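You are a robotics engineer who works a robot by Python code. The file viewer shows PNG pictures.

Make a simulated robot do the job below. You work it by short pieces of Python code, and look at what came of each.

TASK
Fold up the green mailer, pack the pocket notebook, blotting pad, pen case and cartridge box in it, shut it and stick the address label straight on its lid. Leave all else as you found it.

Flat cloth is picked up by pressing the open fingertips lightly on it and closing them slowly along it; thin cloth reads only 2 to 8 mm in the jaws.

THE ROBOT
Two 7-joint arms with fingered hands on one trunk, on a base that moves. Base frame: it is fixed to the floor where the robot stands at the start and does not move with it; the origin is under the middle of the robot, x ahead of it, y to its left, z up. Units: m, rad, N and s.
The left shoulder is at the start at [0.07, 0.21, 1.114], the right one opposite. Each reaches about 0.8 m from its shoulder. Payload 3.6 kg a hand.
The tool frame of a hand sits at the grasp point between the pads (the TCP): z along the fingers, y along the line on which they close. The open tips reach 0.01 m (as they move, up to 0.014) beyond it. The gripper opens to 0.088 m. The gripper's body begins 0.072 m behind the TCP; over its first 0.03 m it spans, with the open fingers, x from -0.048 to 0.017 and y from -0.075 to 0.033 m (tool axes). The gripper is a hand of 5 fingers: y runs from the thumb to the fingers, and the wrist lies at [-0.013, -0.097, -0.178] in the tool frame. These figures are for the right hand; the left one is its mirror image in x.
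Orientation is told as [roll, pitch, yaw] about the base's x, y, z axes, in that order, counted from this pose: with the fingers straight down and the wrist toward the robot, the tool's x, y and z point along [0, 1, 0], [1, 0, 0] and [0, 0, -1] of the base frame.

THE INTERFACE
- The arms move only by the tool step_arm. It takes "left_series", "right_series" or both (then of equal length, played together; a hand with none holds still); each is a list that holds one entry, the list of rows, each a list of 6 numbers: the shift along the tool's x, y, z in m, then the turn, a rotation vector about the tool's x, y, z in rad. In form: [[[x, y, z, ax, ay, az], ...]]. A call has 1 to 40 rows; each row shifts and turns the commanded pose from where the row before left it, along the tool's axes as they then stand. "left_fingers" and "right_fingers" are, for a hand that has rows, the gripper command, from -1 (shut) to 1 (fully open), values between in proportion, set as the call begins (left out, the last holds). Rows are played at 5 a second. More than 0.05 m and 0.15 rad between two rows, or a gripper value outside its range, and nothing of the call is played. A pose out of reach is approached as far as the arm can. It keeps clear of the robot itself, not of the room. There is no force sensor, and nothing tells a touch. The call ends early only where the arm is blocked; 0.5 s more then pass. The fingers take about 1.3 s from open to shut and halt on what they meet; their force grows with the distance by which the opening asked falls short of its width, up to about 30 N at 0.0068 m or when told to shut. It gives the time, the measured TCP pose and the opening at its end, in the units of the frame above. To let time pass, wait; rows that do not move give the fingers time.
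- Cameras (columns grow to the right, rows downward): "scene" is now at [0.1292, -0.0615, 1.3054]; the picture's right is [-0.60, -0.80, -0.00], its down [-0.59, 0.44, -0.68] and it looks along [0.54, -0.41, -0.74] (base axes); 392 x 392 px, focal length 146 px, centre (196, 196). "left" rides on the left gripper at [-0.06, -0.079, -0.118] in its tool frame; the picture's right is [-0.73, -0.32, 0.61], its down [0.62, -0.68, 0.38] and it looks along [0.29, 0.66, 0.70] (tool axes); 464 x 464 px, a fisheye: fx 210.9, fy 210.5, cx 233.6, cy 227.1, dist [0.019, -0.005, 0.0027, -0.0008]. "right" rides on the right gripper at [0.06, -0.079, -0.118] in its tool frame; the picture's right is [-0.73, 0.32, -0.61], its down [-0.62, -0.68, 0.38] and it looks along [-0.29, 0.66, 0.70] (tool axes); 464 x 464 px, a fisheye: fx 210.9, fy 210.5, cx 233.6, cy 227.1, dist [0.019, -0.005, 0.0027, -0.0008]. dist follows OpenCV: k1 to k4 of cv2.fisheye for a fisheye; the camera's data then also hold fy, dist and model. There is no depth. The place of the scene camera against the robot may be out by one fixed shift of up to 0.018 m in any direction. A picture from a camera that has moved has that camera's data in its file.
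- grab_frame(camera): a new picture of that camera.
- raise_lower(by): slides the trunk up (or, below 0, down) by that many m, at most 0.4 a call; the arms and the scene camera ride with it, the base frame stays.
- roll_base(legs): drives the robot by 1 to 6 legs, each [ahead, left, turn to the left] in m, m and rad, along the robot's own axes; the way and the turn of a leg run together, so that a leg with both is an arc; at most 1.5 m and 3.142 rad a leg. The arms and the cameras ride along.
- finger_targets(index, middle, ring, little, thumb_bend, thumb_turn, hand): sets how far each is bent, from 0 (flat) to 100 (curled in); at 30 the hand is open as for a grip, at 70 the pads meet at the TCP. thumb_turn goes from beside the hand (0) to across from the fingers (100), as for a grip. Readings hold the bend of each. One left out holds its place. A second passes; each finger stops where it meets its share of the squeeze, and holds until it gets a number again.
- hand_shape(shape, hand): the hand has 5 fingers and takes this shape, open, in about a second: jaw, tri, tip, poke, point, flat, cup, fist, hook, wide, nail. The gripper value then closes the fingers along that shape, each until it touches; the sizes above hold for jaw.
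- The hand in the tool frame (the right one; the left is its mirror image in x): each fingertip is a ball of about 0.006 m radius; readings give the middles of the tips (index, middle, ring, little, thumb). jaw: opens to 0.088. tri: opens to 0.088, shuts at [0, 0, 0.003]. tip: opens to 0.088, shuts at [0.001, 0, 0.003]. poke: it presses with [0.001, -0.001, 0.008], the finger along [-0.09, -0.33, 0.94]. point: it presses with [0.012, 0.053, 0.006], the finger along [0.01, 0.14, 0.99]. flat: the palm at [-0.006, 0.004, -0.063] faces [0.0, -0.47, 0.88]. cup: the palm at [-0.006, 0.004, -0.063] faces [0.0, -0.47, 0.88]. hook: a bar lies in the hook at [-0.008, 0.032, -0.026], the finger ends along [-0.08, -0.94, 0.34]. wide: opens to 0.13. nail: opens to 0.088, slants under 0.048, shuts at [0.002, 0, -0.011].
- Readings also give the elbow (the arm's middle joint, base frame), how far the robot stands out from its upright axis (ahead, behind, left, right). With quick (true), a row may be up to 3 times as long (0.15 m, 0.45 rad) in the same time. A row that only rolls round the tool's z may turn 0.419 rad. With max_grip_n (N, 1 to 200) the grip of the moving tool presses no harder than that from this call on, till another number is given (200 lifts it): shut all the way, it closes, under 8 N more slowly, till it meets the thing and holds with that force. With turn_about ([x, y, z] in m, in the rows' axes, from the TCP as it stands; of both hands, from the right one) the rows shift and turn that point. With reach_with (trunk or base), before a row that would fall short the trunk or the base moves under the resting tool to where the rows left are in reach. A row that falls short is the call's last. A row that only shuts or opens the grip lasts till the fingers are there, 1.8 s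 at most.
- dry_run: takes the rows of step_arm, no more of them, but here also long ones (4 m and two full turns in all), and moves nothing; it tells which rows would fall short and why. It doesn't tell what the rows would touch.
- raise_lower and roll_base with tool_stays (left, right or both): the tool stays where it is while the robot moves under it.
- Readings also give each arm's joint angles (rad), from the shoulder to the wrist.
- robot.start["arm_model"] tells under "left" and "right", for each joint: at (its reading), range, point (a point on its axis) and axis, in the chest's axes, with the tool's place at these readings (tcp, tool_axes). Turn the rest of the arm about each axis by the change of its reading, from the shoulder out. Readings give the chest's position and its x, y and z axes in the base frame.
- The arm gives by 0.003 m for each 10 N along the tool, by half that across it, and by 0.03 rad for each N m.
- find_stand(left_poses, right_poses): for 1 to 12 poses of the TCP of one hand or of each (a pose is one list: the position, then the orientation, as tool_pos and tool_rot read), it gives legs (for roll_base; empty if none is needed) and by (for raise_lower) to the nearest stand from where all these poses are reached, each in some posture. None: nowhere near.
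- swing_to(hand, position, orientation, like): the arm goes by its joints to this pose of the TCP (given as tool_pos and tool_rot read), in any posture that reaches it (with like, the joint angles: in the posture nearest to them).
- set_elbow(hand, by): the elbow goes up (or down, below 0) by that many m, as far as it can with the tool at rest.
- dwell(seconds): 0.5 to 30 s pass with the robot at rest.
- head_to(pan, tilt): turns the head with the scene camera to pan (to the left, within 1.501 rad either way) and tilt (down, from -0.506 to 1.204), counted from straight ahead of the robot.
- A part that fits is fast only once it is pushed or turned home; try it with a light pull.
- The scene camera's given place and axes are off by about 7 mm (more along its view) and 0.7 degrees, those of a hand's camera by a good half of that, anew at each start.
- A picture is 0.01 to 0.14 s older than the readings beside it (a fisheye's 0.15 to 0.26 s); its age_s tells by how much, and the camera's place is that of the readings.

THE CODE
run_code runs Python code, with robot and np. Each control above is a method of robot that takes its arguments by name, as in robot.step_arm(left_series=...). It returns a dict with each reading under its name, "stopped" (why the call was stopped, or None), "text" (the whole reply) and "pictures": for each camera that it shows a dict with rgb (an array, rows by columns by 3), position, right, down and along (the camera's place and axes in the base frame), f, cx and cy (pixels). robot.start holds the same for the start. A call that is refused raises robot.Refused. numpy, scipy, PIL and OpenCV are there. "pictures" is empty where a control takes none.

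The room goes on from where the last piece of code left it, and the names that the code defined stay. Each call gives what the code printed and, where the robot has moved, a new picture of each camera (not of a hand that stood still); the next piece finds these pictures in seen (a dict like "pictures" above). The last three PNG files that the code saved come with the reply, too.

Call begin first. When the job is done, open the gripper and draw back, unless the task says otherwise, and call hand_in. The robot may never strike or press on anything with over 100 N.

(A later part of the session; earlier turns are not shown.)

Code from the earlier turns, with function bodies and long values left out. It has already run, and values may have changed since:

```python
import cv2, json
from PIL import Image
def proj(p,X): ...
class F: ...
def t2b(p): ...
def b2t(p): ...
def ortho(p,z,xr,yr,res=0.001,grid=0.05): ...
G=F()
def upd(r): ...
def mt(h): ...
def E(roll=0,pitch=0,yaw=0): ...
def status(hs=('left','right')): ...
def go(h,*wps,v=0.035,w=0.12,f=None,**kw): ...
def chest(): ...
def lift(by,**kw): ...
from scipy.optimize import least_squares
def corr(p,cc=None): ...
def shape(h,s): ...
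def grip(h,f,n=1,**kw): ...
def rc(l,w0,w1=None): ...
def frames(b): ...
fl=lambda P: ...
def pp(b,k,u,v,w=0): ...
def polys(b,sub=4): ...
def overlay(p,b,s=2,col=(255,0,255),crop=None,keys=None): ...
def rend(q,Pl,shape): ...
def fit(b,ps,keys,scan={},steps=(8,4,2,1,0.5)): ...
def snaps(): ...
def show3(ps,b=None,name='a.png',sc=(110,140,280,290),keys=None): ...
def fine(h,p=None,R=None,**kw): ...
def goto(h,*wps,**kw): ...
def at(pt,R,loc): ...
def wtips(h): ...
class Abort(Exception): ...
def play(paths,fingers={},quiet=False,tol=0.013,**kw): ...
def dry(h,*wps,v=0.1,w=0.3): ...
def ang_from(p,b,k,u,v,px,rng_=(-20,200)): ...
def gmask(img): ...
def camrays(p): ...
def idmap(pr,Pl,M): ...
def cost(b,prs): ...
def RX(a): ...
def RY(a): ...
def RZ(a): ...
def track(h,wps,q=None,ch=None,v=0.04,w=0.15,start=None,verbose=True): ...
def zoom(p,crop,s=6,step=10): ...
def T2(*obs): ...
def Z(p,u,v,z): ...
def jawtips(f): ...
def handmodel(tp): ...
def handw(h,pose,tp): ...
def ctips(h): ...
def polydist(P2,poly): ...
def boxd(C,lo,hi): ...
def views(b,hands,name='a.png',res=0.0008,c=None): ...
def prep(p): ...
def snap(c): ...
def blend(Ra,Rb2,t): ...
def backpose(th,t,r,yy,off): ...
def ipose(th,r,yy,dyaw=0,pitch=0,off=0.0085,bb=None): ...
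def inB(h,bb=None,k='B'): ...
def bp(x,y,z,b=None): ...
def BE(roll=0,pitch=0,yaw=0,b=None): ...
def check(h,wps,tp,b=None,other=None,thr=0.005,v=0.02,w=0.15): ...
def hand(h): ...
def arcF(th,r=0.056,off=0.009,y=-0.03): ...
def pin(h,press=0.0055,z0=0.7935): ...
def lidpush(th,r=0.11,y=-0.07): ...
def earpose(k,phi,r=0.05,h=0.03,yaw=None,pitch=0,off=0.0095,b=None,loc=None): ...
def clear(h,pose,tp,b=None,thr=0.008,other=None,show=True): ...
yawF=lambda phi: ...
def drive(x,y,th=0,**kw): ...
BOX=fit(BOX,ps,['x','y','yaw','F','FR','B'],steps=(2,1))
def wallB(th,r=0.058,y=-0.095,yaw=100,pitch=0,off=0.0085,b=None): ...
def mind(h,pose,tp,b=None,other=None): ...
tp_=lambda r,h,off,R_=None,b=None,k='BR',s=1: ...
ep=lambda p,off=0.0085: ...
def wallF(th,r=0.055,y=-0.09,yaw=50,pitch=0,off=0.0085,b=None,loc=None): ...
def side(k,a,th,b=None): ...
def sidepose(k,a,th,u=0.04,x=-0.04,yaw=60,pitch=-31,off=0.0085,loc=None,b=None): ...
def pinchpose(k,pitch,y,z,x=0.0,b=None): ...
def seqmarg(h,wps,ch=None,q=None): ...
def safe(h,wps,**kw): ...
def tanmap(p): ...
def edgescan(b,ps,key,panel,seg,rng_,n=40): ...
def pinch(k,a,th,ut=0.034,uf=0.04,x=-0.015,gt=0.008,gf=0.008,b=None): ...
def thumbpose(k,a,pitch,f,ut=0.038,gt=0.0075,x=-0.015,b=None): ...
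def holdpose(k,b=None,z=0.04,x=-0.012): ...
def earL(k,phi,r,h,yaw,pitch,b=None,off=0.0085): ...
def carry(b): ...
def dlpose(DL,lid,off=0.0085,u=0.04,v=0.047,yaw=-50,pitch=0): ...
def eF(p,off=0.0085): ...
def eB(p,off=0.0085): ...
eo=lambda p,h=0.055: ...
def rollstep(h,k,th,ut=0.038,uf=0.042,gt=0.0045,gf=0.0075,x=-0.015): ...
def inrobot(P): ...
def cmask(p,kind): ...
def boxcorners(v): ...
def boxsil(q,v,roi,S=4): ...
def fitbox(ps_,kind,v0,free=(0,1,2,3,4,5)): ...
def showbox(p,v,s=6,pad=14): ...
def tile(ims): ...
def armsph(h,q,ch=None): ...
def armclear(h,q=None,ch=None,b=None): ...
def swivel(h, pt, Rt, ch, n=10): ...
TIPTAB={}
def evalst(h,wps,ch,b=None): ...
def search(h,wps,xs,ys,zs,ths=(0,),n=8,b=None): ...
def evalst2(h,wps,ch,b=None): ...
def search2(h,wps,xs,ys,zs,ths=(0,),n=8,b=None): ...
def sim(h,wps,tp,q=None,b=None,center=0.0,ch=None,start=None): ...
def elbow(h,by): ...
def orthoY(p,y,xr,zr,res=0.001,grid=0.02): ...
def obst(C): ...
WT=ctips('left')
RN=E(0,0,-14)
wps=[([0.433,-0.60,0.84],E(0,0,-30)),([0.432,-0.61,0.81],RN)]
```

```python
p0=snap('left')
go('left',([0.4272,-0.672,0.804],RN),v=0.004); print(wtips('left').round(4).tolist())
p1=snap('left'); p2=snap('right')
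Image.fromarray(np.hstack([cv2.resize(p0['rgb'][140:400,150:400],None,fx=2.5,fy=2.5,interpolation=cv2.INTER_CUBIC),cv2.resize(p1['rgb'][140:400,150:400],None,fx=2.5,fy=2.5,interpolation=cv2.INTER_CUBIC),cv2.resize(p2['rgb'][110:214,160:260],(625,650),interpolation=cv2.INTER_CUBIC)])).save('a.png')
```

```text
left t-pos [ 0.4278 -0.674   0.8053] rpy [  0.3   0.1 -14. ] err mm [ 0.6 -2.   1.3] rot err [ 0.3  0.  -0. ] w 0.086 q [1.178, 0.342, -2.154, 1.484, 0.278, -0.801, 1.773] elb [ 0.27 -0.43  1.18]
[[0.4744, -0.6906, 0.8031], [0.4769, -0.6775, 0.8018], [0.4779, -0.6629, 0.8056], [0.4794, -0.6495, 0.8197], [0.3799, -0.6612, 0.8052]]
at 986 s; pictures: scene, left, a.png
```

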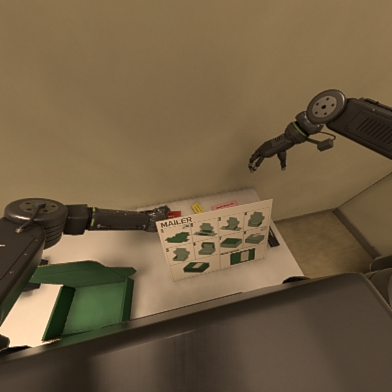

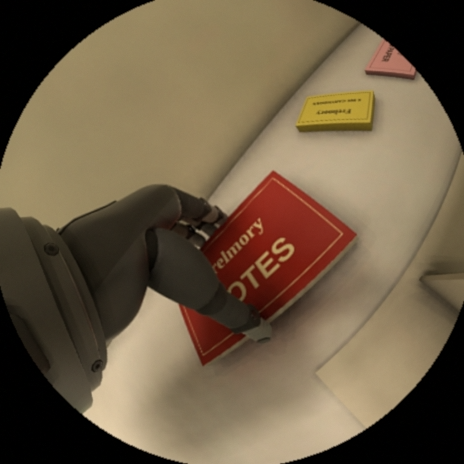

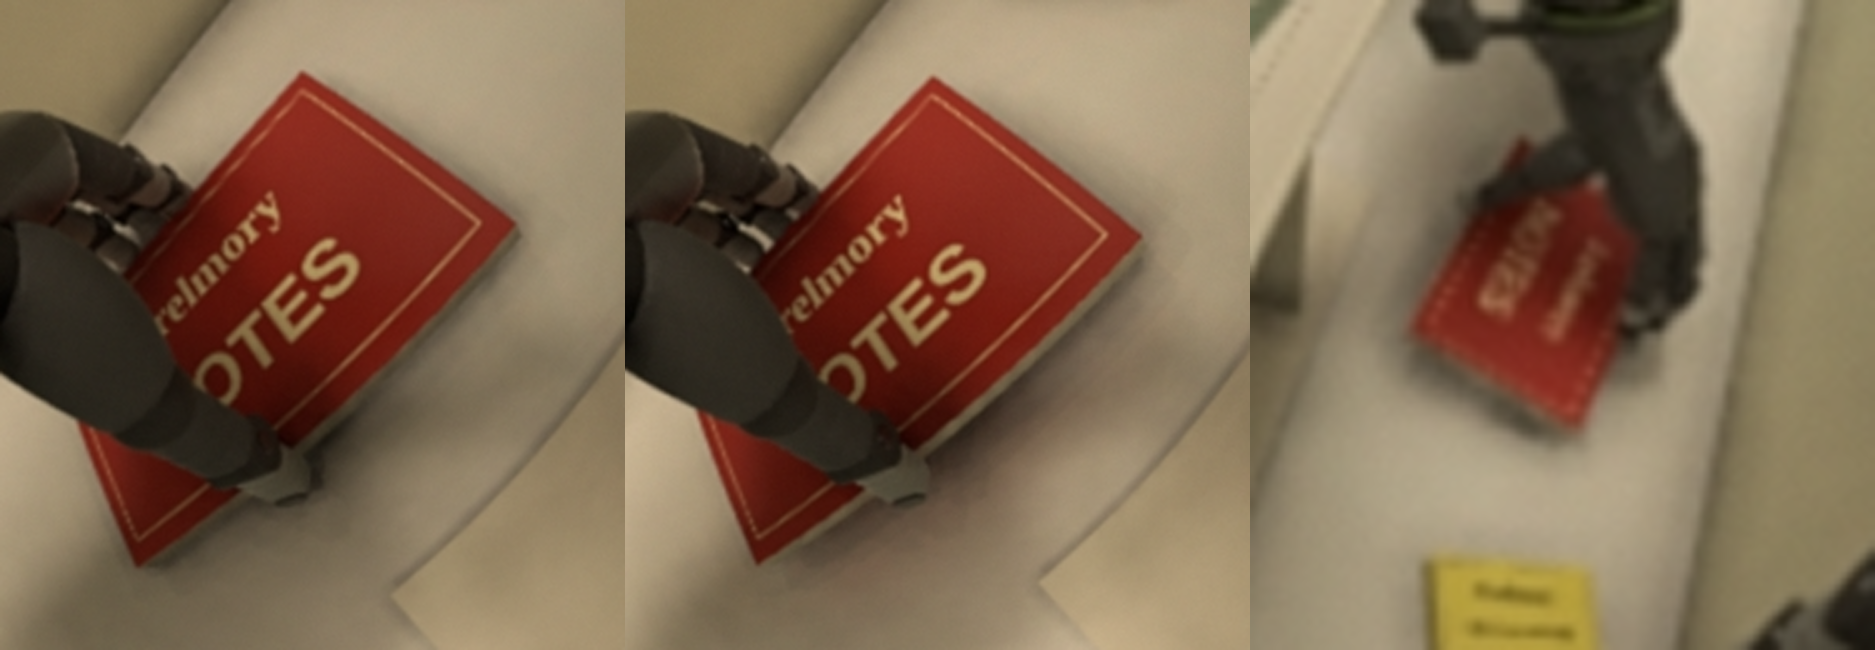

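```python
wps=[([0.432,-0.60,0.815],RN),([0.432,-0.59,0.84],RN)]
sim('left',wps,ctips('left'))
go('left',*wps,v=0.01); print(armclear('left'))
p2=snap('left'); upd(robot.dwell(seconds=4)); p3=snap('left'); print(G.r['left_grip_width'])
Image.fromarray(np.hstack([cv2.resize(p['rgb'][140:400,150:400],None,fx=2.5,fy=2.5,interpolation=cv2.INTER_CUBIC) for p in (p1,p2,p3)])).save('a.png')
```

```text
0 ok [ 1.23  0.53 -2.19  1.57  0.22 -0.7   1.76] marg 0.38 arm {'card': 39, 'box': 43} hand {'table': 17, 'card': 31, 'stand': 36}
1 ok [ 1.3   0.59 -2.2   1.66  0.26 -0.72  1.74] marg 0.36 arm {'card': 79, 'box': 48} hand {'table': 37}
left t-pos [ 0.4324 -0.5897  0.8382] rpy [  0.3   0.1 -14. ] err mm [ 0.4  0.3 -1.8] rot err [ 0.3  0.  -0. ] w 0.0861 q [1.286, 0.59, -2.19, 1.656, 0.257, -0.721, 1.721] elb [ 0.26 -0.36  1.22]
{'card': 81, 'box': 51, 'wall': 133, 'table': 153, 'disp': 359}
0.0848
at 993 s; pictures: scene, left, a.png
```

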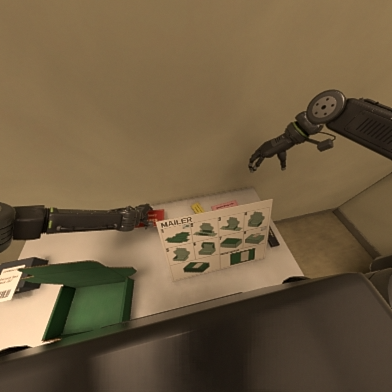

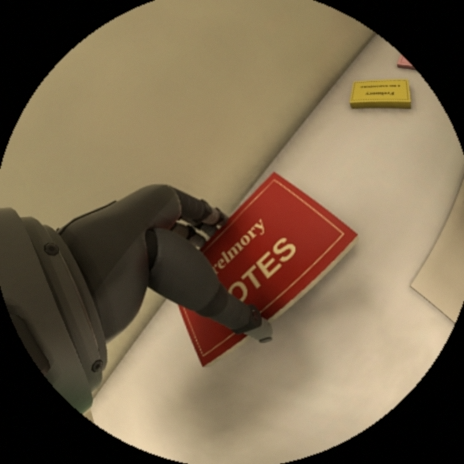

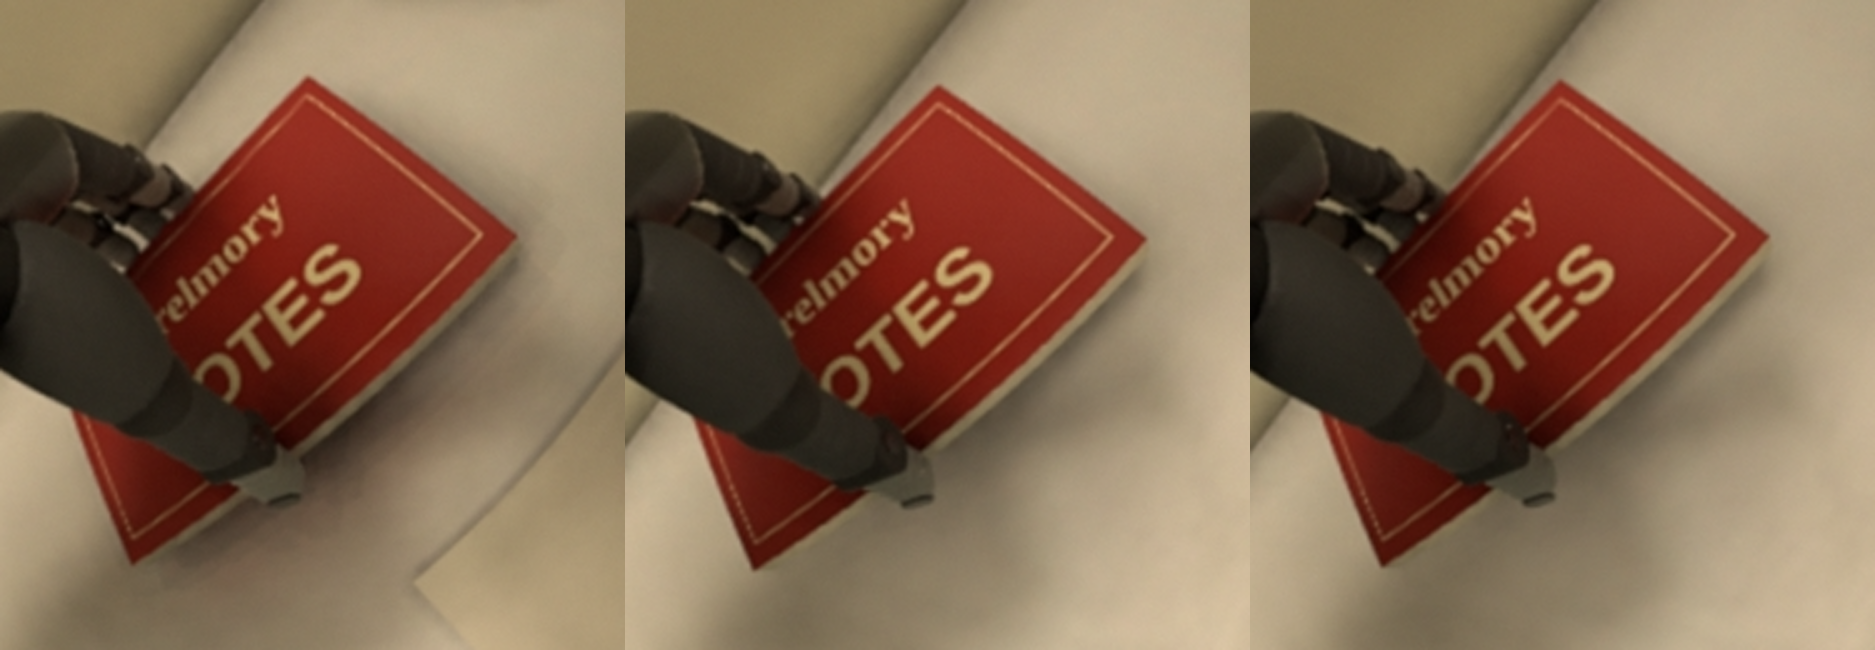

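```python
def ray(p,u,v):
    q=corr(p)
    if p.get('model','')=='fisheye' or 'dist' in p and p['dist'] is not None and len(p['dist']):
        K=np.array([[q['f'],0,q['cx']],[0,q.get('fy',q['f']),q['cy']],[0,0,1]]); x,y=cv2.fisheye.undistortPoints(np.array([[[u,v]]],float),K,np.array(q['dist'],float))[0,0]
    else: x,y=(u-q['cx'])/q['f'],(v-q['cy'])/q['f']
    d=x*np.array(q['right'])+y*np.array(q['down'])+np.array(q['along']); o=b2t(q['position']); d=b2t(np.array(q['position'])+d)-o
    return o,d/np.linalg.norm(d)
def pnp_rect(p,pix,loc,x0):
    # x0: x,y,z,roll,pitch,yaw(deg)
    q=corr(p); loc=np.array(loc,float); pix=np.array(pix,float)
    f=lambda x:(proj(q,t2b(loc@(RZ(x[5])@RY(x[4])@RX(x[3])).T+x[:3]))-pix).ravel()
    r_=least_squares(f,np.array(x0,float),x_scale=[.001,.001,.001,1,1,1]); return r_.x,np.abs(r_.fun).max()
pix=np.array([[1560-1250,80],[1769-1250,236],[1382-1250,567]])/2.5+[150,140]-0.3
x,e=pnp_rect(p3,pix,[[0.0448,-0.0702,0],[-0.0448,-0.0702,0],[-0.0448,0.0702,0]],[0.432,-0.595,0.84,0,0,-4]); print(x.round(4),e, mt('left')[0])
tp=ctips('left'); print(tp)
for dx in (-0.004,0,0.004):
  for pit in (0,4,8):
    R_=BE(0,pit,-10,BOX); po=(bp(dx,0.005,0.0105,BOX),R_); m=mind('left',po,tp); m2=mind('left',po,np.array(TIPTAB['wide'][2][2]))
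    print(dx,pit,{k:v for k,v in m.items() if v<20 and k in('F','B','lid','L','R','T')},{k:v for k,v in m2.items() if v<20 and k in('F','B','lid','L','R','T')})
clear('left',(bp(0,0.005,0.0105,BOX),BE(0,0,-10,BOX)),tp,BOX,thr=0.015)
wps=[([0.12,-0.385,1.11],E(0,0,-14)),([0.127,-0.385,0.9],E(0,0,-14)),([0.127,-0.385,0.79],E(0,0,-14))]
res=search('left',wps[1:],(-0.36,-0.3,-0.24),(-0.5,-0.6,-0.7),(1.15,1.22,1.3),n=6)
res=search('left',wps[:1],(-0.36,-0.3,-0.24),(-0.5,-0.6,-0.7),(1.38,),n=6)
```

```text
[ 0.4314 -0.5938  0.836   4.318  -1.9578 -4.3255] 2.2737367544323206e-13 [ 0.4325 -0.5897  0.8383]
[[ 0.0054  0.0492  0.0021]
 [-0.0088  0.0484  0.0028]
 [-0.0226  0.0441  0.0009]
 [-0.0363  0.0441 -0.0143]
 [-0.0001 -0.0492  0.0022]]
-0.004 0 {'F': 11, 'B': 11} {'F': 8, 'B': 7}
-0.004 4 {'F': 12, 'B': 10} {'F': 9, 'B': 6}
-0.004 8 {'F': 13, 'B': 8} {'F': 9, 'B': 5}
0 0 {'F': 15, 'B': 7} {'F': 12, 'B': 3}
0 4 {'F': 16, 'B': 6} {'F': 13, 'B': 2}
0 8 {'F': 17, 'B': 4} {'F': 13, 'B': 1}
0.004 0 {'F': 19, 'B': 3, 'lid': 19} {'F': 16, 'B': -1, 'lid': 17}
0.004 4 {'B': 2, 'lid': 19} {'F': 17, 'B': -2, 'lid': 17}
0.004 8 {'B': 0, 'lid': 18} {'F': 17, 'B': -3, 'lid': 17}
table: middle_tip 3, thumb_tip 3, index_tip 4, ring_tip 5 | base: middle_tip -1, thumb_tip 0, index_tip 0, ring_tip 1 | B: middle 7, ring 10, little_tip 15
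0.19 (-0.36, -0.5, 1.15, 0) [0.2, 0.37] {'card': 299, 'box': 29, 'wall': 437, 'table': 104, 'disp': 242} [ 1.37  0.84 -1.59  2.13  0.77 -1.21  1.18]
0.19 (-0.36, -0.5, 1.22, 0) [0.26, 0.46] {'card': 299, 'box': 29, 'wall': 437, 'table': 104, 'disp': 242} [ 1.11  0.81 -1.52  2.04  0.58 -1.15  1.15]
0.19 (-0.36, -0.5, 1.3, 0) [0.37, 0.61] {'card': 299, 'box': 29, 'wall': 437, 'table': 104, 'disp': 242} [ 0.87  0.75 -1.44  1.88  0.39 -1.04  1.12]
0.19 (-0.36, -0.6, 1.15, 0) [0.36, 0.53] {'card': 299, 'box': 29, 'wall': 437, 'table': 104, 'disp': 242} [ 1.25  1.14 -1.45  2.14  0.87 -1.05  0.91]
0.19 (-0.36, -0.6, 1.22, 0) [0.46, 0.66] {'card': 299, 'box': 29, 'wall': 437, 'table': 104, 'disp': 242} [ 1.05  1.09 -1.44  2.06  0.68 -0.95  0.95]
0.19 (-0.36, -0.6, 1.3, 0) [0.59, 0.81] {'card': 299, 'box': 29, 'wall': 437, 'table': 104, 'disp': 242} [ 0.85  1.01 -1.42  1.89  0.5  -0.82  0.98]
0.47 (-0.36, -0.7, 1.38, 0) [0.47] {'card': 394, 'box': 198, 'wall': 444, 'table': 424, 'disp': 436} [ 1.16  1.38 -1.43  2.05  1.02 -0.81  0.61]
0.36 (-0.36, -0.6, 1.38, 0) [0.36] {'card': 394, 'box': 198, 'wall': 444, 'table': 424, 'disp': 436} [ 1.19  1.15 -1.45  2.15  0.8  -1.03  0.93]
0.26 (-0.3, -0.7, 1.38, 0) [0.26] {'card': 394, 'box': 198, 'wall': 444, 'table': 424, 'disp': 436} [ 1.09  1.55 -1.43  2.26  0.92 -0.78  0.71]
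0.2 (-0.36, -0.5, 1.38, 0) [0.2] {'card': 394, 'box': 198, 'wall': 444, 'table': 424, 'disp': 436} [ 1.29  0.85 -1.57  2.14  0.71 -1.21  1.19]
0.14 (-0.3, -0.6, 1.38, 0) [0.14] {'card': 394, 'box': 198, 'wall': 444, 'table': 424, 'disp': 436} [ 1.11  1.27 -1.44  2.37  0.7  -1.07  1.04]
0.11 (-0.3, -0.5, 1.38, 0) [0.11] {'card': 394, 'box': 198, 'wall': 444, 'table': 424, 'disp': 436} [ 1.28  0.91 -1.63  2.36  0.62 -1.31  1.33]
at 993 s; pictures: none, as the robot has not moved
```

```python
wps=[([0.43,-0.56,0.95],E(0,0,-20)),([0.44,-0.52,1.05],E(0,0,-25))]
sim('left',wps,ctips('left'))
go('left',*wps,v=0.018); print(armclear('left'))
lift(1.38-chest()[0][2]); status(); print(G.r['left_grip_width'])
```

```text
0 ok [ 1.65  0.78 -2.3   1.95  0.49 -0.66  1.49] marg 0.26 arm {'card': 84, 'box': 60} hand {}
1 ok [ 2.09  0.87 -2.53  2.03  0.93 -0.49  1.11] marg 0.04 arm {} hand {}
left t-pos [ 0.4384 -0.52    1.0498] rpy [ -0.2  -0.5 -25.1] err mm [-1.6  0.  -0.2] rot err [-0.4 -0.4 -0.1] w 0.0539 q [1.833, 1.035, -2.166, 2.049, 0.99, -0.672, 0.878] elb [ 0.18 -0.26  1.34]
{'card': 205, 'box': 165, 'wall': 121, 'table': 362, 'disp': 430}
left t-pos [ 0.4383 -0.52    1.1217] rpy [ -0.2  -0.5 -25.1] err mm [0. 0. 0.] rot err [0. 0. 0.] w 0.0539 q [1.801, 1.042, -2.14, 2.047, 0.976, -0.677, 0.876] elb [ 0.18 -0.26  1.4 ]
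right t-pos [ 0.378  -1.0612  1.1999] rpy [ 0.  10.1 72.1] err mm [0. 0. 0.] rot err [0. 0. 0.] w 0.0821 q [1.464, 1.375, -1.419, 1.827, 1.906, -1.299, -0.843] elb [ 0.09 -1.23  1.38]
0.0539
at 998 s; pictures: scene, right, left
```

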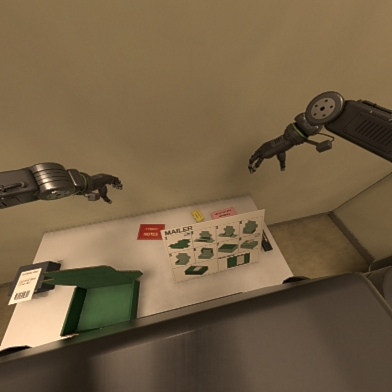

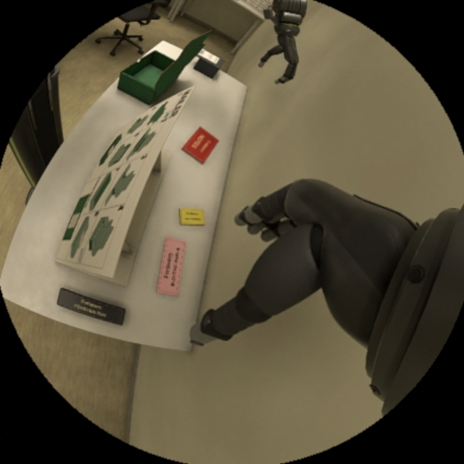

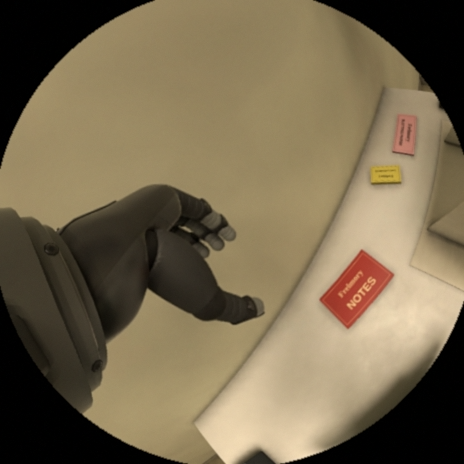

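```python
lift(1.31-chest()[0][2])
shape('left','wide'); grip('left',0.75,n=3)
wps=[([0.44,-0.55,0.92],E(0,0,-20))]
sim('left',wps,WT); go('left',*wps,v=0.025); print(armclear('left'))
pB=snaps()
a=ortho(corr(pB[1]),0.792,(0.33,0.55),(-0.76,-0.46),res=0.0005,grid=0.02)
b_=ortho(corr(pB[2]),0.792,(0.33,0.55),(-0.76,-0.46),res=0.0005,grid=0.02)
Image.fromarray(np.hstack([np.array(a),np.array(b_)])).save('a.png')
```

```text
0 ok [ 1.4   0.84 -2.06  1.85  0.51 -0.67  1.29] marg 0.43 arm {'box': 81} hand {'wall': 29}
left t-pos [ 0.4417 -0.5505  0.921 ] rpy [  0.1   0.2 -20.1] err mm [ 1.7 -0.5  1. ] rot err [ 0.2  0.2 -0.1] w 0.1139 q [1.375, 0.846, -2.032, 1.843, 0.511, -0.677, 1.265] elb [ 0.22 -0.3   1.26]
{'card': 133, 'box': 81, 'wall': 120, 'table': 234, 'disp': 362}
at 1003 s; pictures: scene, right, left, a.png
```

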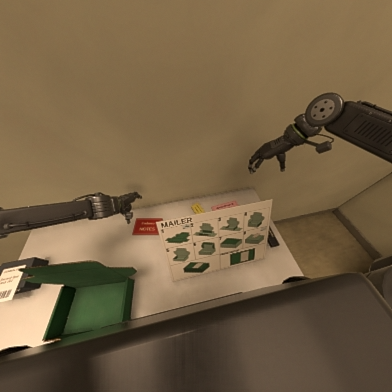

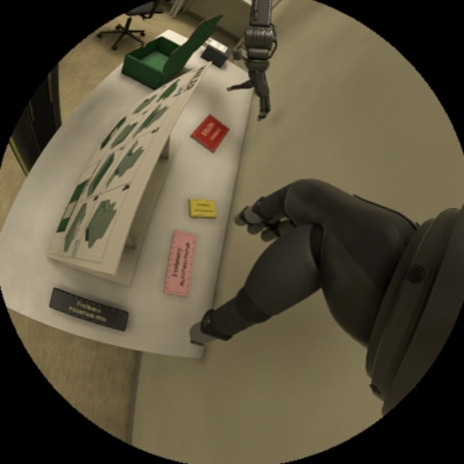

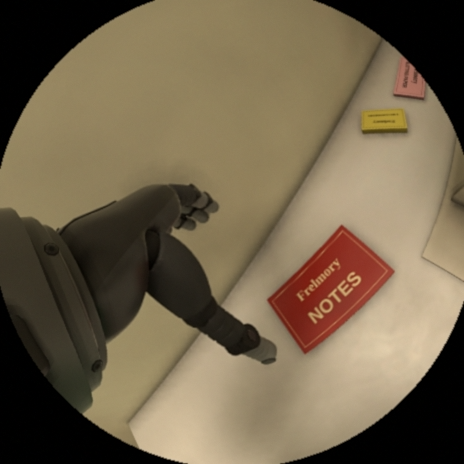

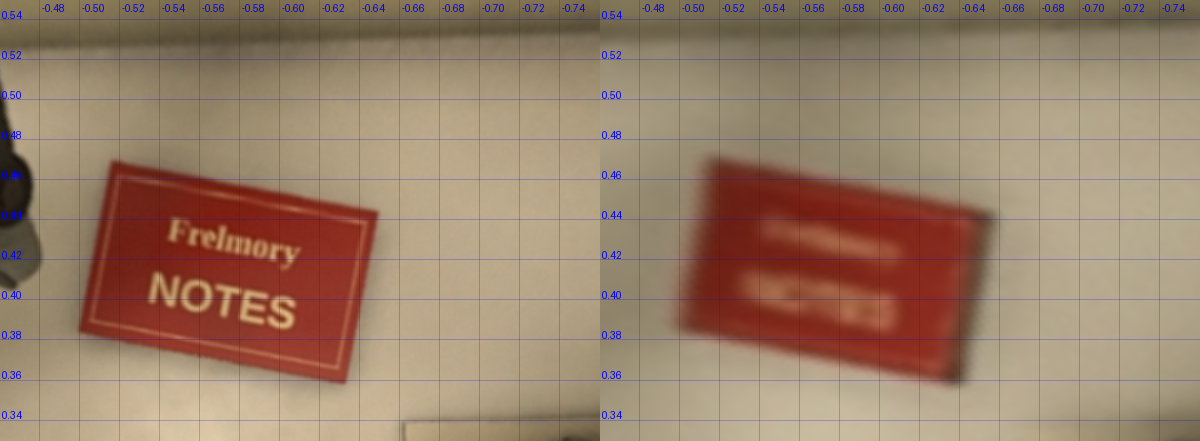

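```python
def pickpose(h,x,y,yaw,z,roll=0,pitch=0,off=0.0045):
    R_=E(0,0,yaw)@E(0,0,0).T@E(roll,pitch,0); s=1 if h=='left' else -1
    return (np.array([x,y,z])-s*off*E(0,0,yaw)[:,0],R_)
ch=tuple(b2t(chest()[0]))+(0,)
tp0=np.array([[0.0054,0.0492,0.0021],[-0.0088,0.0484,0.0028],[-0.0226,0.049,0.0],[-0.0363,0.0441,-0.0143],[0,-0.0492,0.001]])*[-1,1,1]
for roll in (-3,0,3):
    po=pickpose('left',0.4136,-0.5746,-11,0.788,roll,-2); print(roll,(po[0]+tp0@po[1].T).round(4).tolist())
for yaw in (-11,-18):
    po=pickpose('left',0.4136,-0.5746,yaw,0.788,-3,-2)
    for q in swivel('left',*po,ch): print(yaw,q.round(2),armclear('left',q))
    print(mind('left',po,WT))
```

```text
-3 [[0.46, -0.5938, 0.7879], [0.462, -0.5798, 0.7864], [0.4652, -0.5662, 0.7885], [0.4626, -0.551, 0.8019], [0.3645, -0.5697, 0.7853]]
0 [[0.46, -0.5937, 0.7876], [0.462, -0.5796, 0.7869], [0.4651, -0.5662, 0.7897], [0.4624, -0.5517, 0.8038], [0.3645, -0.5696, 0.7853]]
3 [[0.4601, -0.5936, 0.7873], [0.462, -0.5795, 0.7874], [0.4651, -0.5662, 0.7909], [0.4622, -0.5525, 0.8057], [0.3645, -0.5696, 0.7853]]
-11 [ 1.28  0.46 -2.45  1.55 -0.04 -0.69  2.25] {'card': 99, 'box': 32, 'wall': 157, 'table': 98, 'disp': 347}
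-11 [ 1.21  0.52 -2.33  1.55 -0.02 -0.69  2.12] {'card': 99, 'box': 23, 'wall': 157, 'table': 98, 'disp': 338}
-11 [ 1.14  0.58 -2.21  1.55 -0.   -0.68  1.99] {'card': 99, 'box': 13, 'wall': 157, 'table': 98, 'disp': 327}
-11 [ 1.07  0.62 -2.09  1.55  0.02 -0.69  1.86] {'card': 99, 'box': 2, 'wall': 157, 'table': 98, 'disp': 315}
-11 [ 0.98  0.65 -1.96  1.55  0.04 -0.69  1.74] {'card': 99, 'box': -10, 'wall': 157, 'table': 98, 'disp': 301}
-11 [ 0.9   0.67 -1.83  1.55  0.05 -0.69  1.62] {'card': 99, 'box': -22, 'wall': 157, 'table': 98, 'disp': 288}
-11 [ 0.81  0.69 -1.69  1.55  0.07 -0.7   1.5 ] {'card': 99, 'box': -36, 'wall': 157, 'table': 98, 'disp': 278}
-11 [ 0.71  0.69 -1.56  1.55  0.09 -0.7   1.38] {'card': 99, 'box': -48, 'wall': 157, 'table': 98, 'disp': 269}
-11 [ 0.62  0.68 -1.43  1.55  0.1  -0.71  1.27] {'card': 99, 'box': -50, 'wall': 157, 'table': 98, 'disp': 263}
-11 [ 0.53  0.67 -1.29  1.55  0.12 -0.72  1.16] {'card': 99, 'box': -48, 'wall': 157, 'table': 98, 'disp': 259}
-11 [ 0.44  0.64 -1.16  1.55  0.13 -0.73  1.04] {'card': 99, 'box': -51, 'wall': 157, 'table': 98, 'disp': 258}
-11 [ 0.36  0.61 -1.03  1.55  0.14 -0.74  0.92] {'card': 99, 'box': -46, 'wall': 157, 'table': 98, 'disp': 259}
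-11 [ 0.28  0.56 -0.9   1.55  0.15 -0.75  0.8 ] {'card': 99, 'box': -47, 'wall': 157, 'table': 98, 'disp': 264}
-11 [ 0.21  0.51 -0.77  1.55  0.15 -0.76  0.67] {'card': 99, 'box': -49, 'wall': 157, 'table': 98, 'disp': 273}
-11 [ 0.15  0.44 -0.65  1.55  0.16 -0.78  0.54] {'card': 99, 'box': -43, 'wall': 157, 'table': 98, 'disp': 285}
-11 [ 0.09  0.37 -0.54  1.55  0.16 -0.79  0.41] {'card': 99, 'box': -41, 'wall': 157, 'table': 98, 'disp': 300}
-11 [ 0.05  0.29 -0.42  1.55  0.16 -0.81  0.28] {'card': 99, 'box': -44, 'wall': 157, 'table': 98, 'disp': 318}
-11 [ 0.01  0.2  -0.31  1.55  0.15 -0.82  0.14] {'card': 97, 'box': -47, 'wall': 157, 'table': 98, 'disp': 334}
-11 [-0.01  0.1  -0.2   1.55  0.15 -0.84  0.01] {'card': 94, 'box': -48, 'wall': 157, 'table': 98, 'disp': 348}
-11 [-0.03  0.01 -0.1   1.55  0.14 -0.85 -0.13] {'card': 89, 'box': -49, 'wall': 157, 'table': 98, 'disp': 361}
{'table': 5, 'disp': 372, 'label': 391, 'card': 73, 'stand': 81, 'wall': 58, 'base': 162, 'F': 251, 'B': 123, 'FL': 300, 'FR': 196, 'BL': 255, 'BR': 124, 'L': 257, 'R': 124, 'Ls': 253, 'Rs': 127, 'Li': 253, 'Ri': 127, 'lid': 64, 'T': 66, 'DL': 217, 'DR': 61}
-18 [ 1.26  0.51 -2.42  1.53 -0.12 -0.59  2.17] {'card': 112, 'box': 30, 'wall': 153, 'table': 98, 'disp': 338}
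-18 [ 1.2   0.56 -2.31  1.53 -0.08 -0.58  2.04] {'card': 112, 'box': 22, 'wall': 153, 'table': 98, 'disp': 329}
-18 [ 1.14  0.6  -2.19  1.53 -0.04 -0.58  1.9 ] {'card': 112, 'box': 12, 'wall': 153, 'table': 98, 'disp': 320}
-18 [ 1.06  0.64 -2.08  1.53 -0.   -0.57  1.76] {'card': 112, 'box': 2, 'wall': 153, 'table': 98, 'disp': 311}
-18 [ 0.99  0.67 -1.96  1.53  0.04 -0.58  1.63] {'card': 112, 'box': -9, 'wall': 153, 'table': 98, 'disp': 300}
-18 [ 0.91  0.69 -1.83  1.53  0.07 -0.58  1.51] {'card': 112, 'box': -20, 'wall': 153, 'table': 98, 'disp': 289}
-18 [ 0.82  0.7  -1.71  1.53  0.11 -0.59  1.38] {'card': 112, 'box': -32, 'wall': 153, 'table': 98, 'disp': 279}
-18 [ 0.74  0.71 -1.58  1.53  0.14 -0.59  1.26] {'card': 112, 'box': -44, 'wall': 153, 'table': 98, 'disp': 270}
-18 [ 0.65  0.7  -1.45  1.53  0.18 -0.61  1.14] {'card': 112, 'box': -47, 'wall': 153, 'table': 98, 'disp': 264}
-18 [ 0.56  0.69 -1.32  1.53  0.2  -0.62  1.02] {'card': 112, 'box': -52, 'wall': 153, 'table': 98, 'disp': 259}
-18 [ 0.48  0.67 -1.19  1.53  0.23 -0.64  0.89] {'card': 112, 'box': -46, 'wall': 153, 'table': 98, 'disp': 257}
-18 [ 0.39  0.64 -1.06  1.53  0.25 -0.65  0.77] {'card': 112, 'box': -51, 'wall': 153, 'table': 98, 'disp': 257}
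-18 [ 0.32  0.6  -0.94  1.53  0.27 -0.67  0.65] {'card': 112, 'box': -44, 'wall': 153, 'table': 98, 'disp': 261}
-18 [ 0.24  0.55 -0.81  1.53  0.29 -0.7   0.52] {'card': 112, 'box': -48, 'wall': 153, 'table': 98, 'disp': 267}
-18 [ 0.18  0.49 -0.69  1.53  0.3  -0.72  0.4 ] {'card': 112, 'box': -49, 'wall': 153, 'table': 98, 'disp': 277}
-18 [ 0.12  0.42 -0.57  1.53  0.3  -0.75  0.27] {'card': 112, 'box': -44, 'wall': 153, 'table': 98, 'disp': 290}
-18 [ 0.07  0.34 -0.46  1.53  0.31 -0.78  0.14] {'card': 111, 'box': -40, 'wall': 153, 'table': 98, 'disp': 306}
-18 [ 0.04  0.25 -0.34  1.53  0.3  -0.81  0.  ] {'card': 109, 'box': -42, 'wall': 153, 'table': 98, 'disp': 320}
-18 [ 0.01  0.16 -0.23  1.53  0.29 -0.84 -0.13] {'card': 106, 'box': -44, 'wall': 153, 'table': 98, 'disp': 334}
-18 [-0.01  0.06 -0.12  1.53  0.27 -0.87 -0.26] {'card': 102, 'box': -45, 'wall': 153, 'table': 98, 'disp': 347}
{'table': 5, 'disp': 361, 'label': 379, 'card': 77, 'stand': 88, 'wall': 58, 'base': 161, 'F': 254, 'B': 126, 'FL': 293, 'FR': 199, 'BL': 246, 'BR': 127, 'L': 249, 'R': 127, 'Ls': 245, 'Rs': 130, 'Li': 245, 'Ri': 130, 'lid': 67, 'T': 68, 'DL': 207, 'DR': 66}
at 1003 s; pictures: none, as the robot has not moved
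```

```python
P1,RN=pickpose('left',0.4136,-0.5746,-11,0.787,-2,-1.5)
go('left',(P1+[0,0,0.07],RN),v=0.02,quiet=True); elbow('left',0.08)
go('left',(P1+[0,0,0.02],RN),v=0.015,quiet=True); elbow('left',0.04)
go('left',(P1,RN),v=0.005,quiet=True); fine('left'); status(['left']); print(armclear('left')); print(wtips('left').round(4).tolist())
grip('left',0.55,n=4,max_grip_n=10); print(G.r['left_grip_width'],wtips('left').round(4).tolist())
grip('left',0.0,n=7,max_grip_n=10); print(G.r['left_grip_width'],wtips('left').round(4).tolist()); status(['left']); print(G.r['left_bend'])
```

```text
left t-pos [ 0.412  -0.5771  0.8594] rpy [ -1.8  -1.2 -10.9] err mm [-0.8  1.9  2.4] rot err [0.2 0.3 0.1] w 0.1139 q [1.506, 0.515, -2.517, 1.792, 0.106, -0.747, 2.169] elb [ 0.28 -0.38  1.28]
{'card': 86, 'box': 55, 'wall': 157, 'table': 172, 'disp': 385}
left t-pos [ 0.4126 -0.5782  0.8082] rpy [ -1.8  -1.2 -11. ] err mm [-0.2  0.8  1.2] rot err [0.2 0.3 0. ] w 0.1139 q [1.393, 0.452, -2.522, 1.651, 0.03, -0.719, 2.25] elb [ 0.28 -0.39  1.23]
{'card': 91, 'box': 43, 'wall': 157, 'table': 120, 'disp': 364}
left t-pos [ 0.4098 -0.5771  0.7857] rpy [ -2.1  -1.5 -11.1] err mm [-2.9  1.9 -1.3] rot err [-0.1  0.  -0.1] w 0.1139 q [1.25, 0.517, -2.372, 1.574, -0.003, -0.698, 2.126] elb [ 0.26 -0.38  1.2 ]
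{'card': 97, 'box': 25, 'wall': 158, 'table': 98, 'disp': 340}
[[0.4695, -0.5928, 0.7926], [0.4735, -0.5804, 0.7917], [0.4765, -0.5671, 0.793], [0.4746, -0.551, 0.8111], [0.3473, -0.5647, 0.7902]]
0.1004 [[0.464, -0.5931, 0.7887], [0.4669, -0.5792, 0.7863], [0.4696, -0.5656, 0.789], [0.4694, -0.5511, 0.8065], [0.3537, -0.5673, 0.7859]]
0.0801 [[0.4554, -0.5921, 0.788], [0.459, -0.5783, 0.7863], [0.4613, -0.5654, 0.789], [0.454, -0.5492, 0.7996], [0.3596, -0.5686, 0.7867]]
left t-pos [ 0.4114 -0.5785  0.7885] rpy [ -2.2  -1.5 -10.9] err mm [-1.3  0.5  1.5] rot err [-0.2  0.   0.1] w 0.0801 q [1.255, 0.518, -2.372, 1.578, 0.002, -0.698, 2.122] elb [ 0.26 -0.37  1.2 ]
[35.0, 33.0, 33.0, 43.0, 15.0, 97.0]
at 1014 s; pictures: scene, left
```

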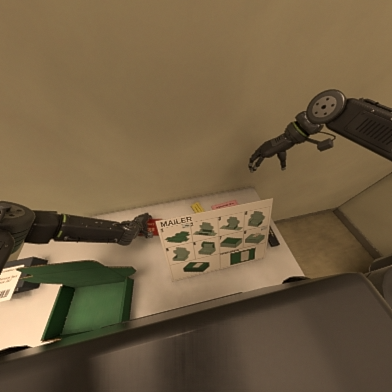

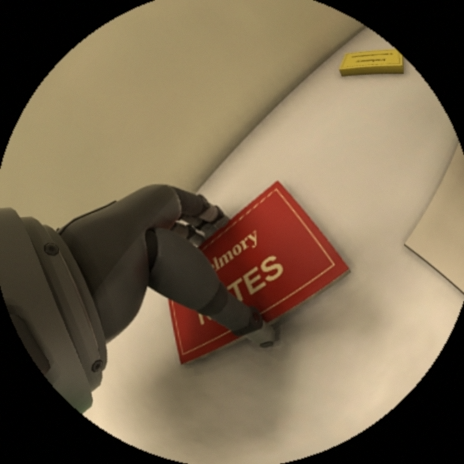

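```python
def redcorners(p):
    im=p['rgb'].astype(float); m=((im[...,0]>1.9*im[...,1])&(im[...,0]>35)).astype(np.uint8)
    m=cv2.morphologyEx(m,cv2.MORPH_OPEN,np.ones((2,2),np.uint8)); ys,xs=np.nonzero(m); P=np.c_[xs,ys].astype(float); out=[]
    for d in ((0.2,-1),(1,0.1),(-0.5,1)):
        s=P@np.array(d); k=s>s.max()-2.0; out.append(P[k].mean(0))
    return np.round(out,1).tolist()
L=[snap('left')]; print(redcorners(L[0]),(ctips('left')*1000).round(1).tolist())
go('left',(P1+[0,0,0.013],RN),v=0.004,quiet=True)
for i in range(5):
    L.append(snap('left')); print(G.r['time_s'],G.r['left_grip_width'],redcorners(L[-1]),(ctips('left')*1000).round(1).tolist(),G.r['left_bend'])
    if i<4: upd(robot.dwell(seconds=5))
Image.fromarray(np.hstack([cv2.resize(p['rgb'][160:400,150:380],None,fx=2.7,fy=2.7,interpolation=cv2.INTER_CUBIC) for p in (L[0],L[1],L[-1])])).save('a.png')
```

```text
[[278.5, 183.9], [347.2, 269.0], [183.2, 362.7]] [[4.9, 45.7, 1.9], [-9.4, 46.6, 3.1], [-22.4, 46.5, -0.1], [-36.5, 36.5, -11.5], [0.1, -52.8, 0.4]]
1015.4 0.0804 [[278.0, 183.8], [347.1, 269.4], [184.5, 362.3]] [[4.9, 45.7, 1.9], [-9.4, 46.6, 3.1], [-22.4, 46.5, -0.1], [-36.5, 36.5, -11.5], [0.6, -52.0, -0.1]] [34.0, 33.0, 33.0, 43.0, 15.0, 98.0]
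1020.4 0.0804 [[277.0, 182.0], [346.0, 268.7], [186.2, 361.7]] [[4.7, 47.2, 2.3], [-9.4, 46.6, 3.1], [-23.5, 48.5, 0.9], [-36.5, 36.5, -11.5], [-0.4, -50.7, 1.8]] [34.0, 33.0, 32.0, 43.0, 13.0, 98.0]
1025.4 0.0804 [[276.5, 181.9], [346.1, 267.5], [186.9, 361.4]] [[4.7, 47.2, 2.3], [-9.4, 46.6, 3.1], [-23.5, 48.5, 0.9], [-36.5, 36.5, -11.5], [-0.9, -51.5, 1.1]] [34.0, 33.0, 32.0, 43.0, 9.0, 98.0]
1030.4 0.0821 [[276.0, 181.0], [345.2, 267.0], [187.0, 361.2]] [[4.7, 47.2, 2.3], [-9.1, 46.8, 1.9], [-23.5, 48.5, 0.9], [-36.5, 36.5, -11.5], [0.1, -50.9, 1.1]] [34.0, 33.0, 32.0, 43.0, 30.0, 97.0]
1035.4 0.0824 [[276.0, 181.0], [345.2, 267.0], [187.2, 361.7]] [[4.7, 47.2, 2.3], [-9.2, 46.8, 3.6], [-23.9, 48.5, 1.1], [-36.5, 36.5, -11.5], [0.1, -50.9, 1.1]] [34.0, 33.0, 32.0, 43.0, 30.0, 97.0]
at 1035 s; pictures: scene, left, a.png
```

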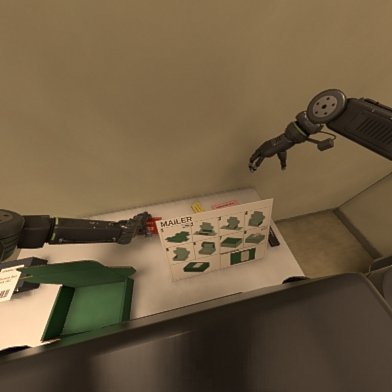

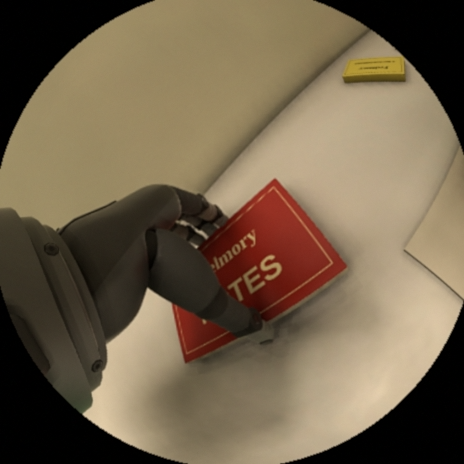

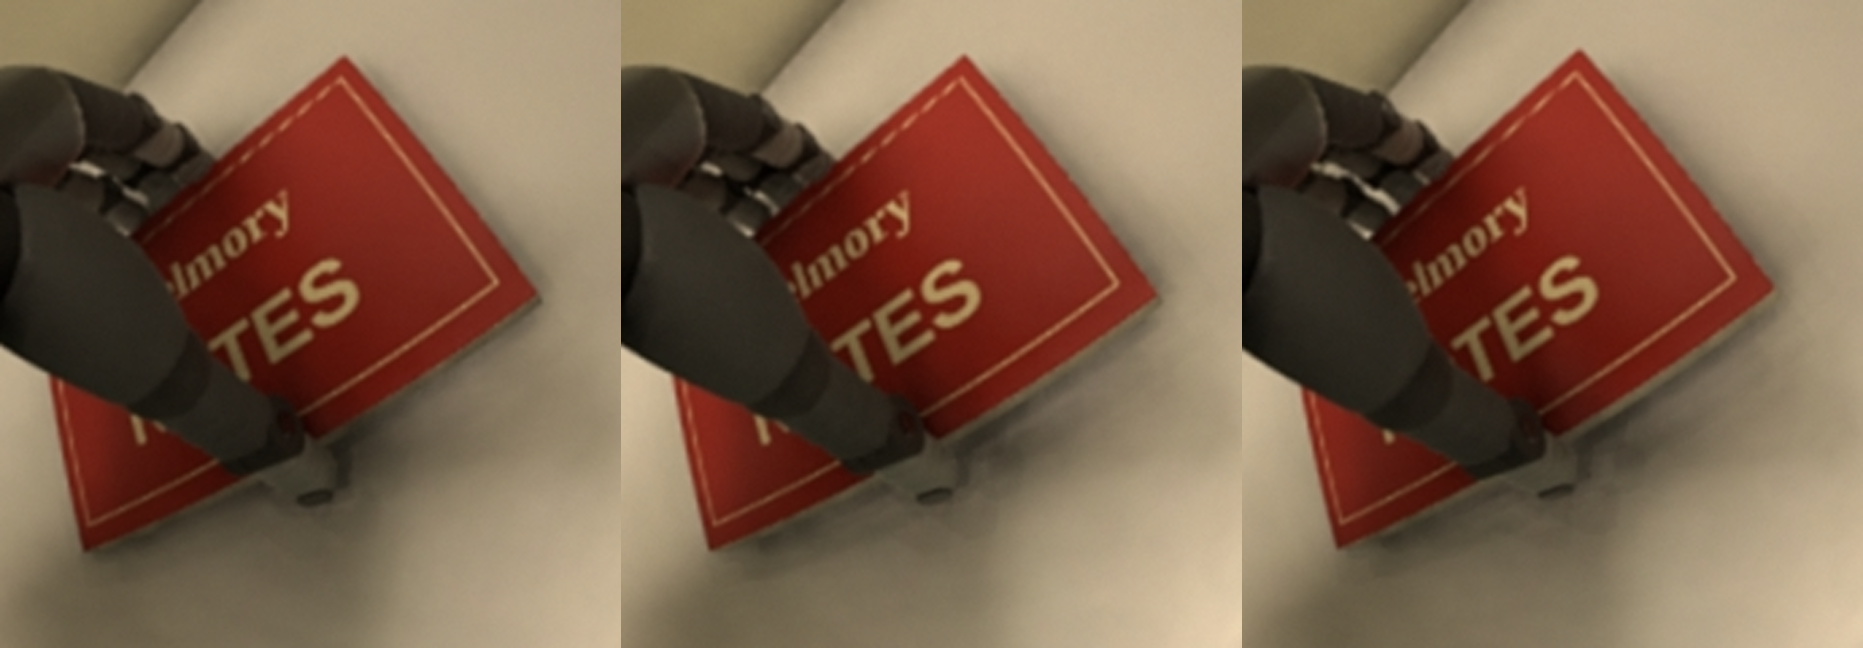

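```python
loc=[[0.0448,-0.0702,0],[-0.0448,-0.0702,0],[-0.0448,0.0702,0]]
for p in L:
    x,e=pnp_rect(p,redcorners(p),loc,[0.4136,-0.5746,0.80,0,0,-11]); C=np.array(loc)@(RZ(x[5])@RY(x[4])@RX(x[3])).T+x[:3]
    print(x.round(4),'near edge z %.4f far corner z %.4f'%((C[1,2]+C[2,2])/2,C[0,2]))
status(['left']); print(wtips('left').round(4))
# carry plan from the present stance
RC=E(-2,-1.5,-11)
for ch in [tuple(b2t(chest()[0]))+(0,),(-0.06,-0.72,1.38,0)]:
    print(ch); q=sim('left',[([0.43,-0.56,0.92],RC),([0.42,-0.50,1.04 if ch[2]<1.35 else 1.1],RC)],ctips('left'),ch=ch)
```

```text
[  0.411   -0.5696   0.7848   1.7865  -1.4809 -10.4294] near edge z 0.7836 far corner z 0.7837
[  0.4124  -0.5702   0.7932   2.741   -3.7249 -10.3188] near edge z 0.7903 far corner z 0.7928
[  0.4126  -0.5698   0.7936  -0.6973  -2.0499 -10.8117] near edge z 0.7920 far corner z 0.7960
[  0.4133  -0.5702   0.793    0.3965  -3.4079 -10.2902] near edge z 0.7903 far corner z 0.7952
[  0.4132  -0.57     0.7936  -1.5687  -1.7855 -10.6474] near edge z 0.7922 far corner z 0.7969
[  0.4127  -0.5699   0.7938  -2.26    -1.0498 -10.6855] near edge z 0.7930 far corner z 0.7974
left t-pos [ 0.4127 -0.5765  0.7986] rpy [ -2.2  -1.4 -11.1] err mm [-0.1  2.6 -1.4] rot err [-0.2  0.1 -0.1] w 0.0824 q [1.222, 0.586, -2.267, 1.621, 0.04, -0.712, 1.986] elb [ 0.25 -0.36  1.2 ]
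[[ 0.4581 -0.5902  0.7977]
 [ 0.4604 -0.5766  0.7958]
 [ 0.4649 -0.5624  0.7978]
 [ 0.4553 -0.5472  0.8096]
 [ 0.3627 -0.5668  0.7962]]
(np.float64(-0.0632496054820679), np.float64(-0.7229877920175157), np.float64(1.3063), 0)
0 ok [ 1.6   0.72 -2.35  1.92  0.33 -0.74  1.81] marg 0.22 arm {'card': 93, 'box': 32} hand {'table': 28}
1 ok [ 2.09  0.97 -2.54  2.15  0.7  -0.66  1.46] marg 0.03 arm {'box': 88} hand {}
(-0.06, -0.72, 1.38, 0)
0 ok [ 1.37  0.65 -2.31  1.73  0.16 -0.7   1.91] marg 0.26 arm {'card': 93, 'box': 33} hand {'table': 28}
1 ok [ 2.04  0.96 -2.54  2.15  0.63 -0.67  1.53] marg 0.03 arm {'box': 91} hand {}
at 1035 s; pictures: none, as the robot has not moved
```

```python
def held(h,w):
    tp=ctips(h); d=tp[:3,1].mean()-tp[4,1]-0.012; print('t',G.r['time_s'],'gap %.4f'%d,'pos',mt(h)[0].round(4))
    if d<w: raise Abort('lost')
go('left',([0.425,-0.575,0.83],RN),v=0.008,quiet=True); held('left',0.08)
go('left',([0.43,-0.56,0.92],RN),([0.43,-0.50,1.035],RN),v=0.018,quiet=True); held('left',0.08)
lift(1.382-chest()[0][2]); held('left',0.08)
print(redcorners(snap('left')))
drive(-0.37,-0.615,0); held('left',0.08); status()
print(redcorners(snap('left')))
```

```text
t 1036.8 gap 0.0861 pos [ 0.4226 -0.5739  0.8287]
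t 1040.1 gap 0.0861 pos [ 0.4267 -0.4998  1.0344]
t 1041.7 gap 0.0858 pos [ 0.4258 -0.4997  1.1066]
[[276.0, 181.8], [345.2, 268.9], [187.3, 361.3]]
base [-0.3751 -0.6209  0.005 ] chest [-0.3727 -0.6188  1.3777] []
t 1045.1 gap 0.0858 pos [ 0.1158 -0.3958  1.1061]
left t-pos [ 0.1158 -0.3958  1.1061] rpy [ -2.3  -1.6 -11. ] err mm [0. 0. 0.] rot err [0. 0. 0.] w 0.0827 q [1.77, 1.114, -2.142, 2.131, 0.768, -0.792, 1.216] elb [-0.15 -0.14  1.39]
right t-pos [ 0.0687 -0.9567  1.1998] rpy [-0.1 10.2 71.9] err mm [0. 0. 0.] rot err [0. 0. 0.] w 0.0821 q [1.501, 1.375, -1.443, 1.829, 1.915, -1.306, -0.84] elb [-0.21 -1.12  1.38]
[[276.0, 180.0], [346.0, 267.7], [188.0, 362.2]]
at 1045 s; pictures: scene, right, left
```

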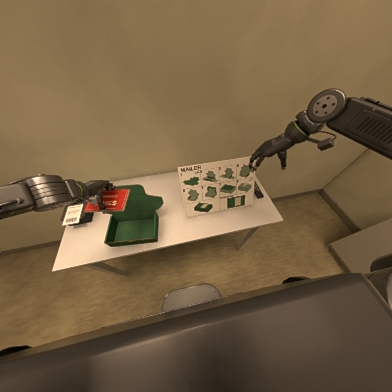

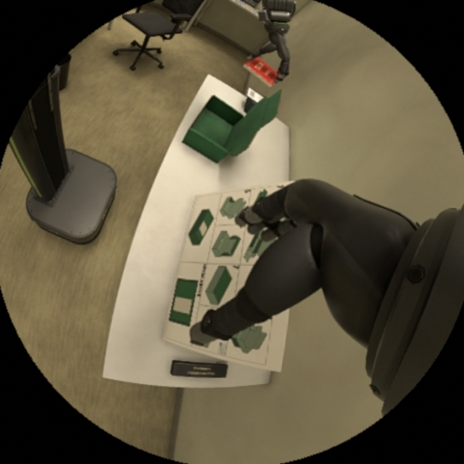

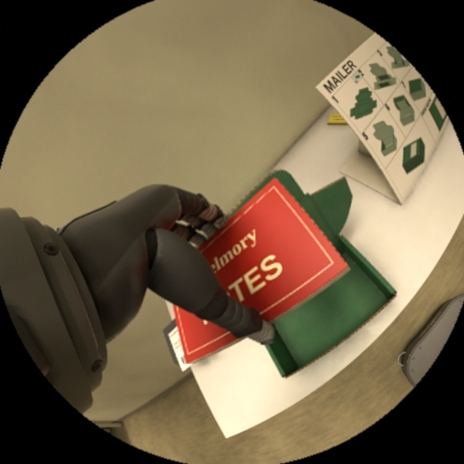

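```python
lift(1.30-chest()[0][2]); held('left',0.08)
RP=BE(-1,-1.5,-0.4,BOX)
wps=[(bp(-0.006,-0.005,0.16,BOX),RP),(bp(-0.004,-0.005,0.088,BOX),RP)]
sim('left',wps+[(bp(-0.004,-0.005,0.011,BOX),RP)],ctips('left'))
go('left',*wps,v=0.018,quiet=True); fine('left'); held('left',0.08); status(['left'])
ps=snaps(); G.focus=bp(0,0,0.05,BOX) if False else G.focus
ims=[]
for p in ps:
    o=overlay(p,BOX) if False else None
show3(ps,BOX,sc=(70,170,200,290))
```

```text
t 1046.8 gap 0.0862 pos [ 0.1172 -0.397   1.0292]
0 ok [ 1.5   0.99 -2.11  1.99  0.46 -0.81  1.51] marg 0.41 arm {} hand {'lid': 26, 'T': 32}
1 ok [ 1.31  0.89 -2.1   1.8   0.27 -0.72  1.64] marg 0.45 arm {} hand {'F': 17, 'B': 25, 'lid': 17}
2 ok [ 1.1   0.77 -2.05  1.55  0.09 -0.63  1.78] marg 0.48 arm {'box': 28} hand {'table': 4, 'base': 0, 'F': 10, 'B': 13, 'lid': 14}
t 1050.1 gap 0.0860 pos [ 0.1221 -0.3962  0.8704]
left t-pos [ 0.1221 -0.3962  0.8704] rpy [-1.1 -1.1 -5.1] err mm [-0.5 -1.7  0.4] rot err [-0.1  0.4 -0.1] w 0.0821 q [1.306, 0.901, -2.091, 1.81, 0.281, -0.721, 1.632] elb [-0.11 -0.18  1.23]
at 1050 s; pictures: scene, right, left, a.png, s_a.png
```

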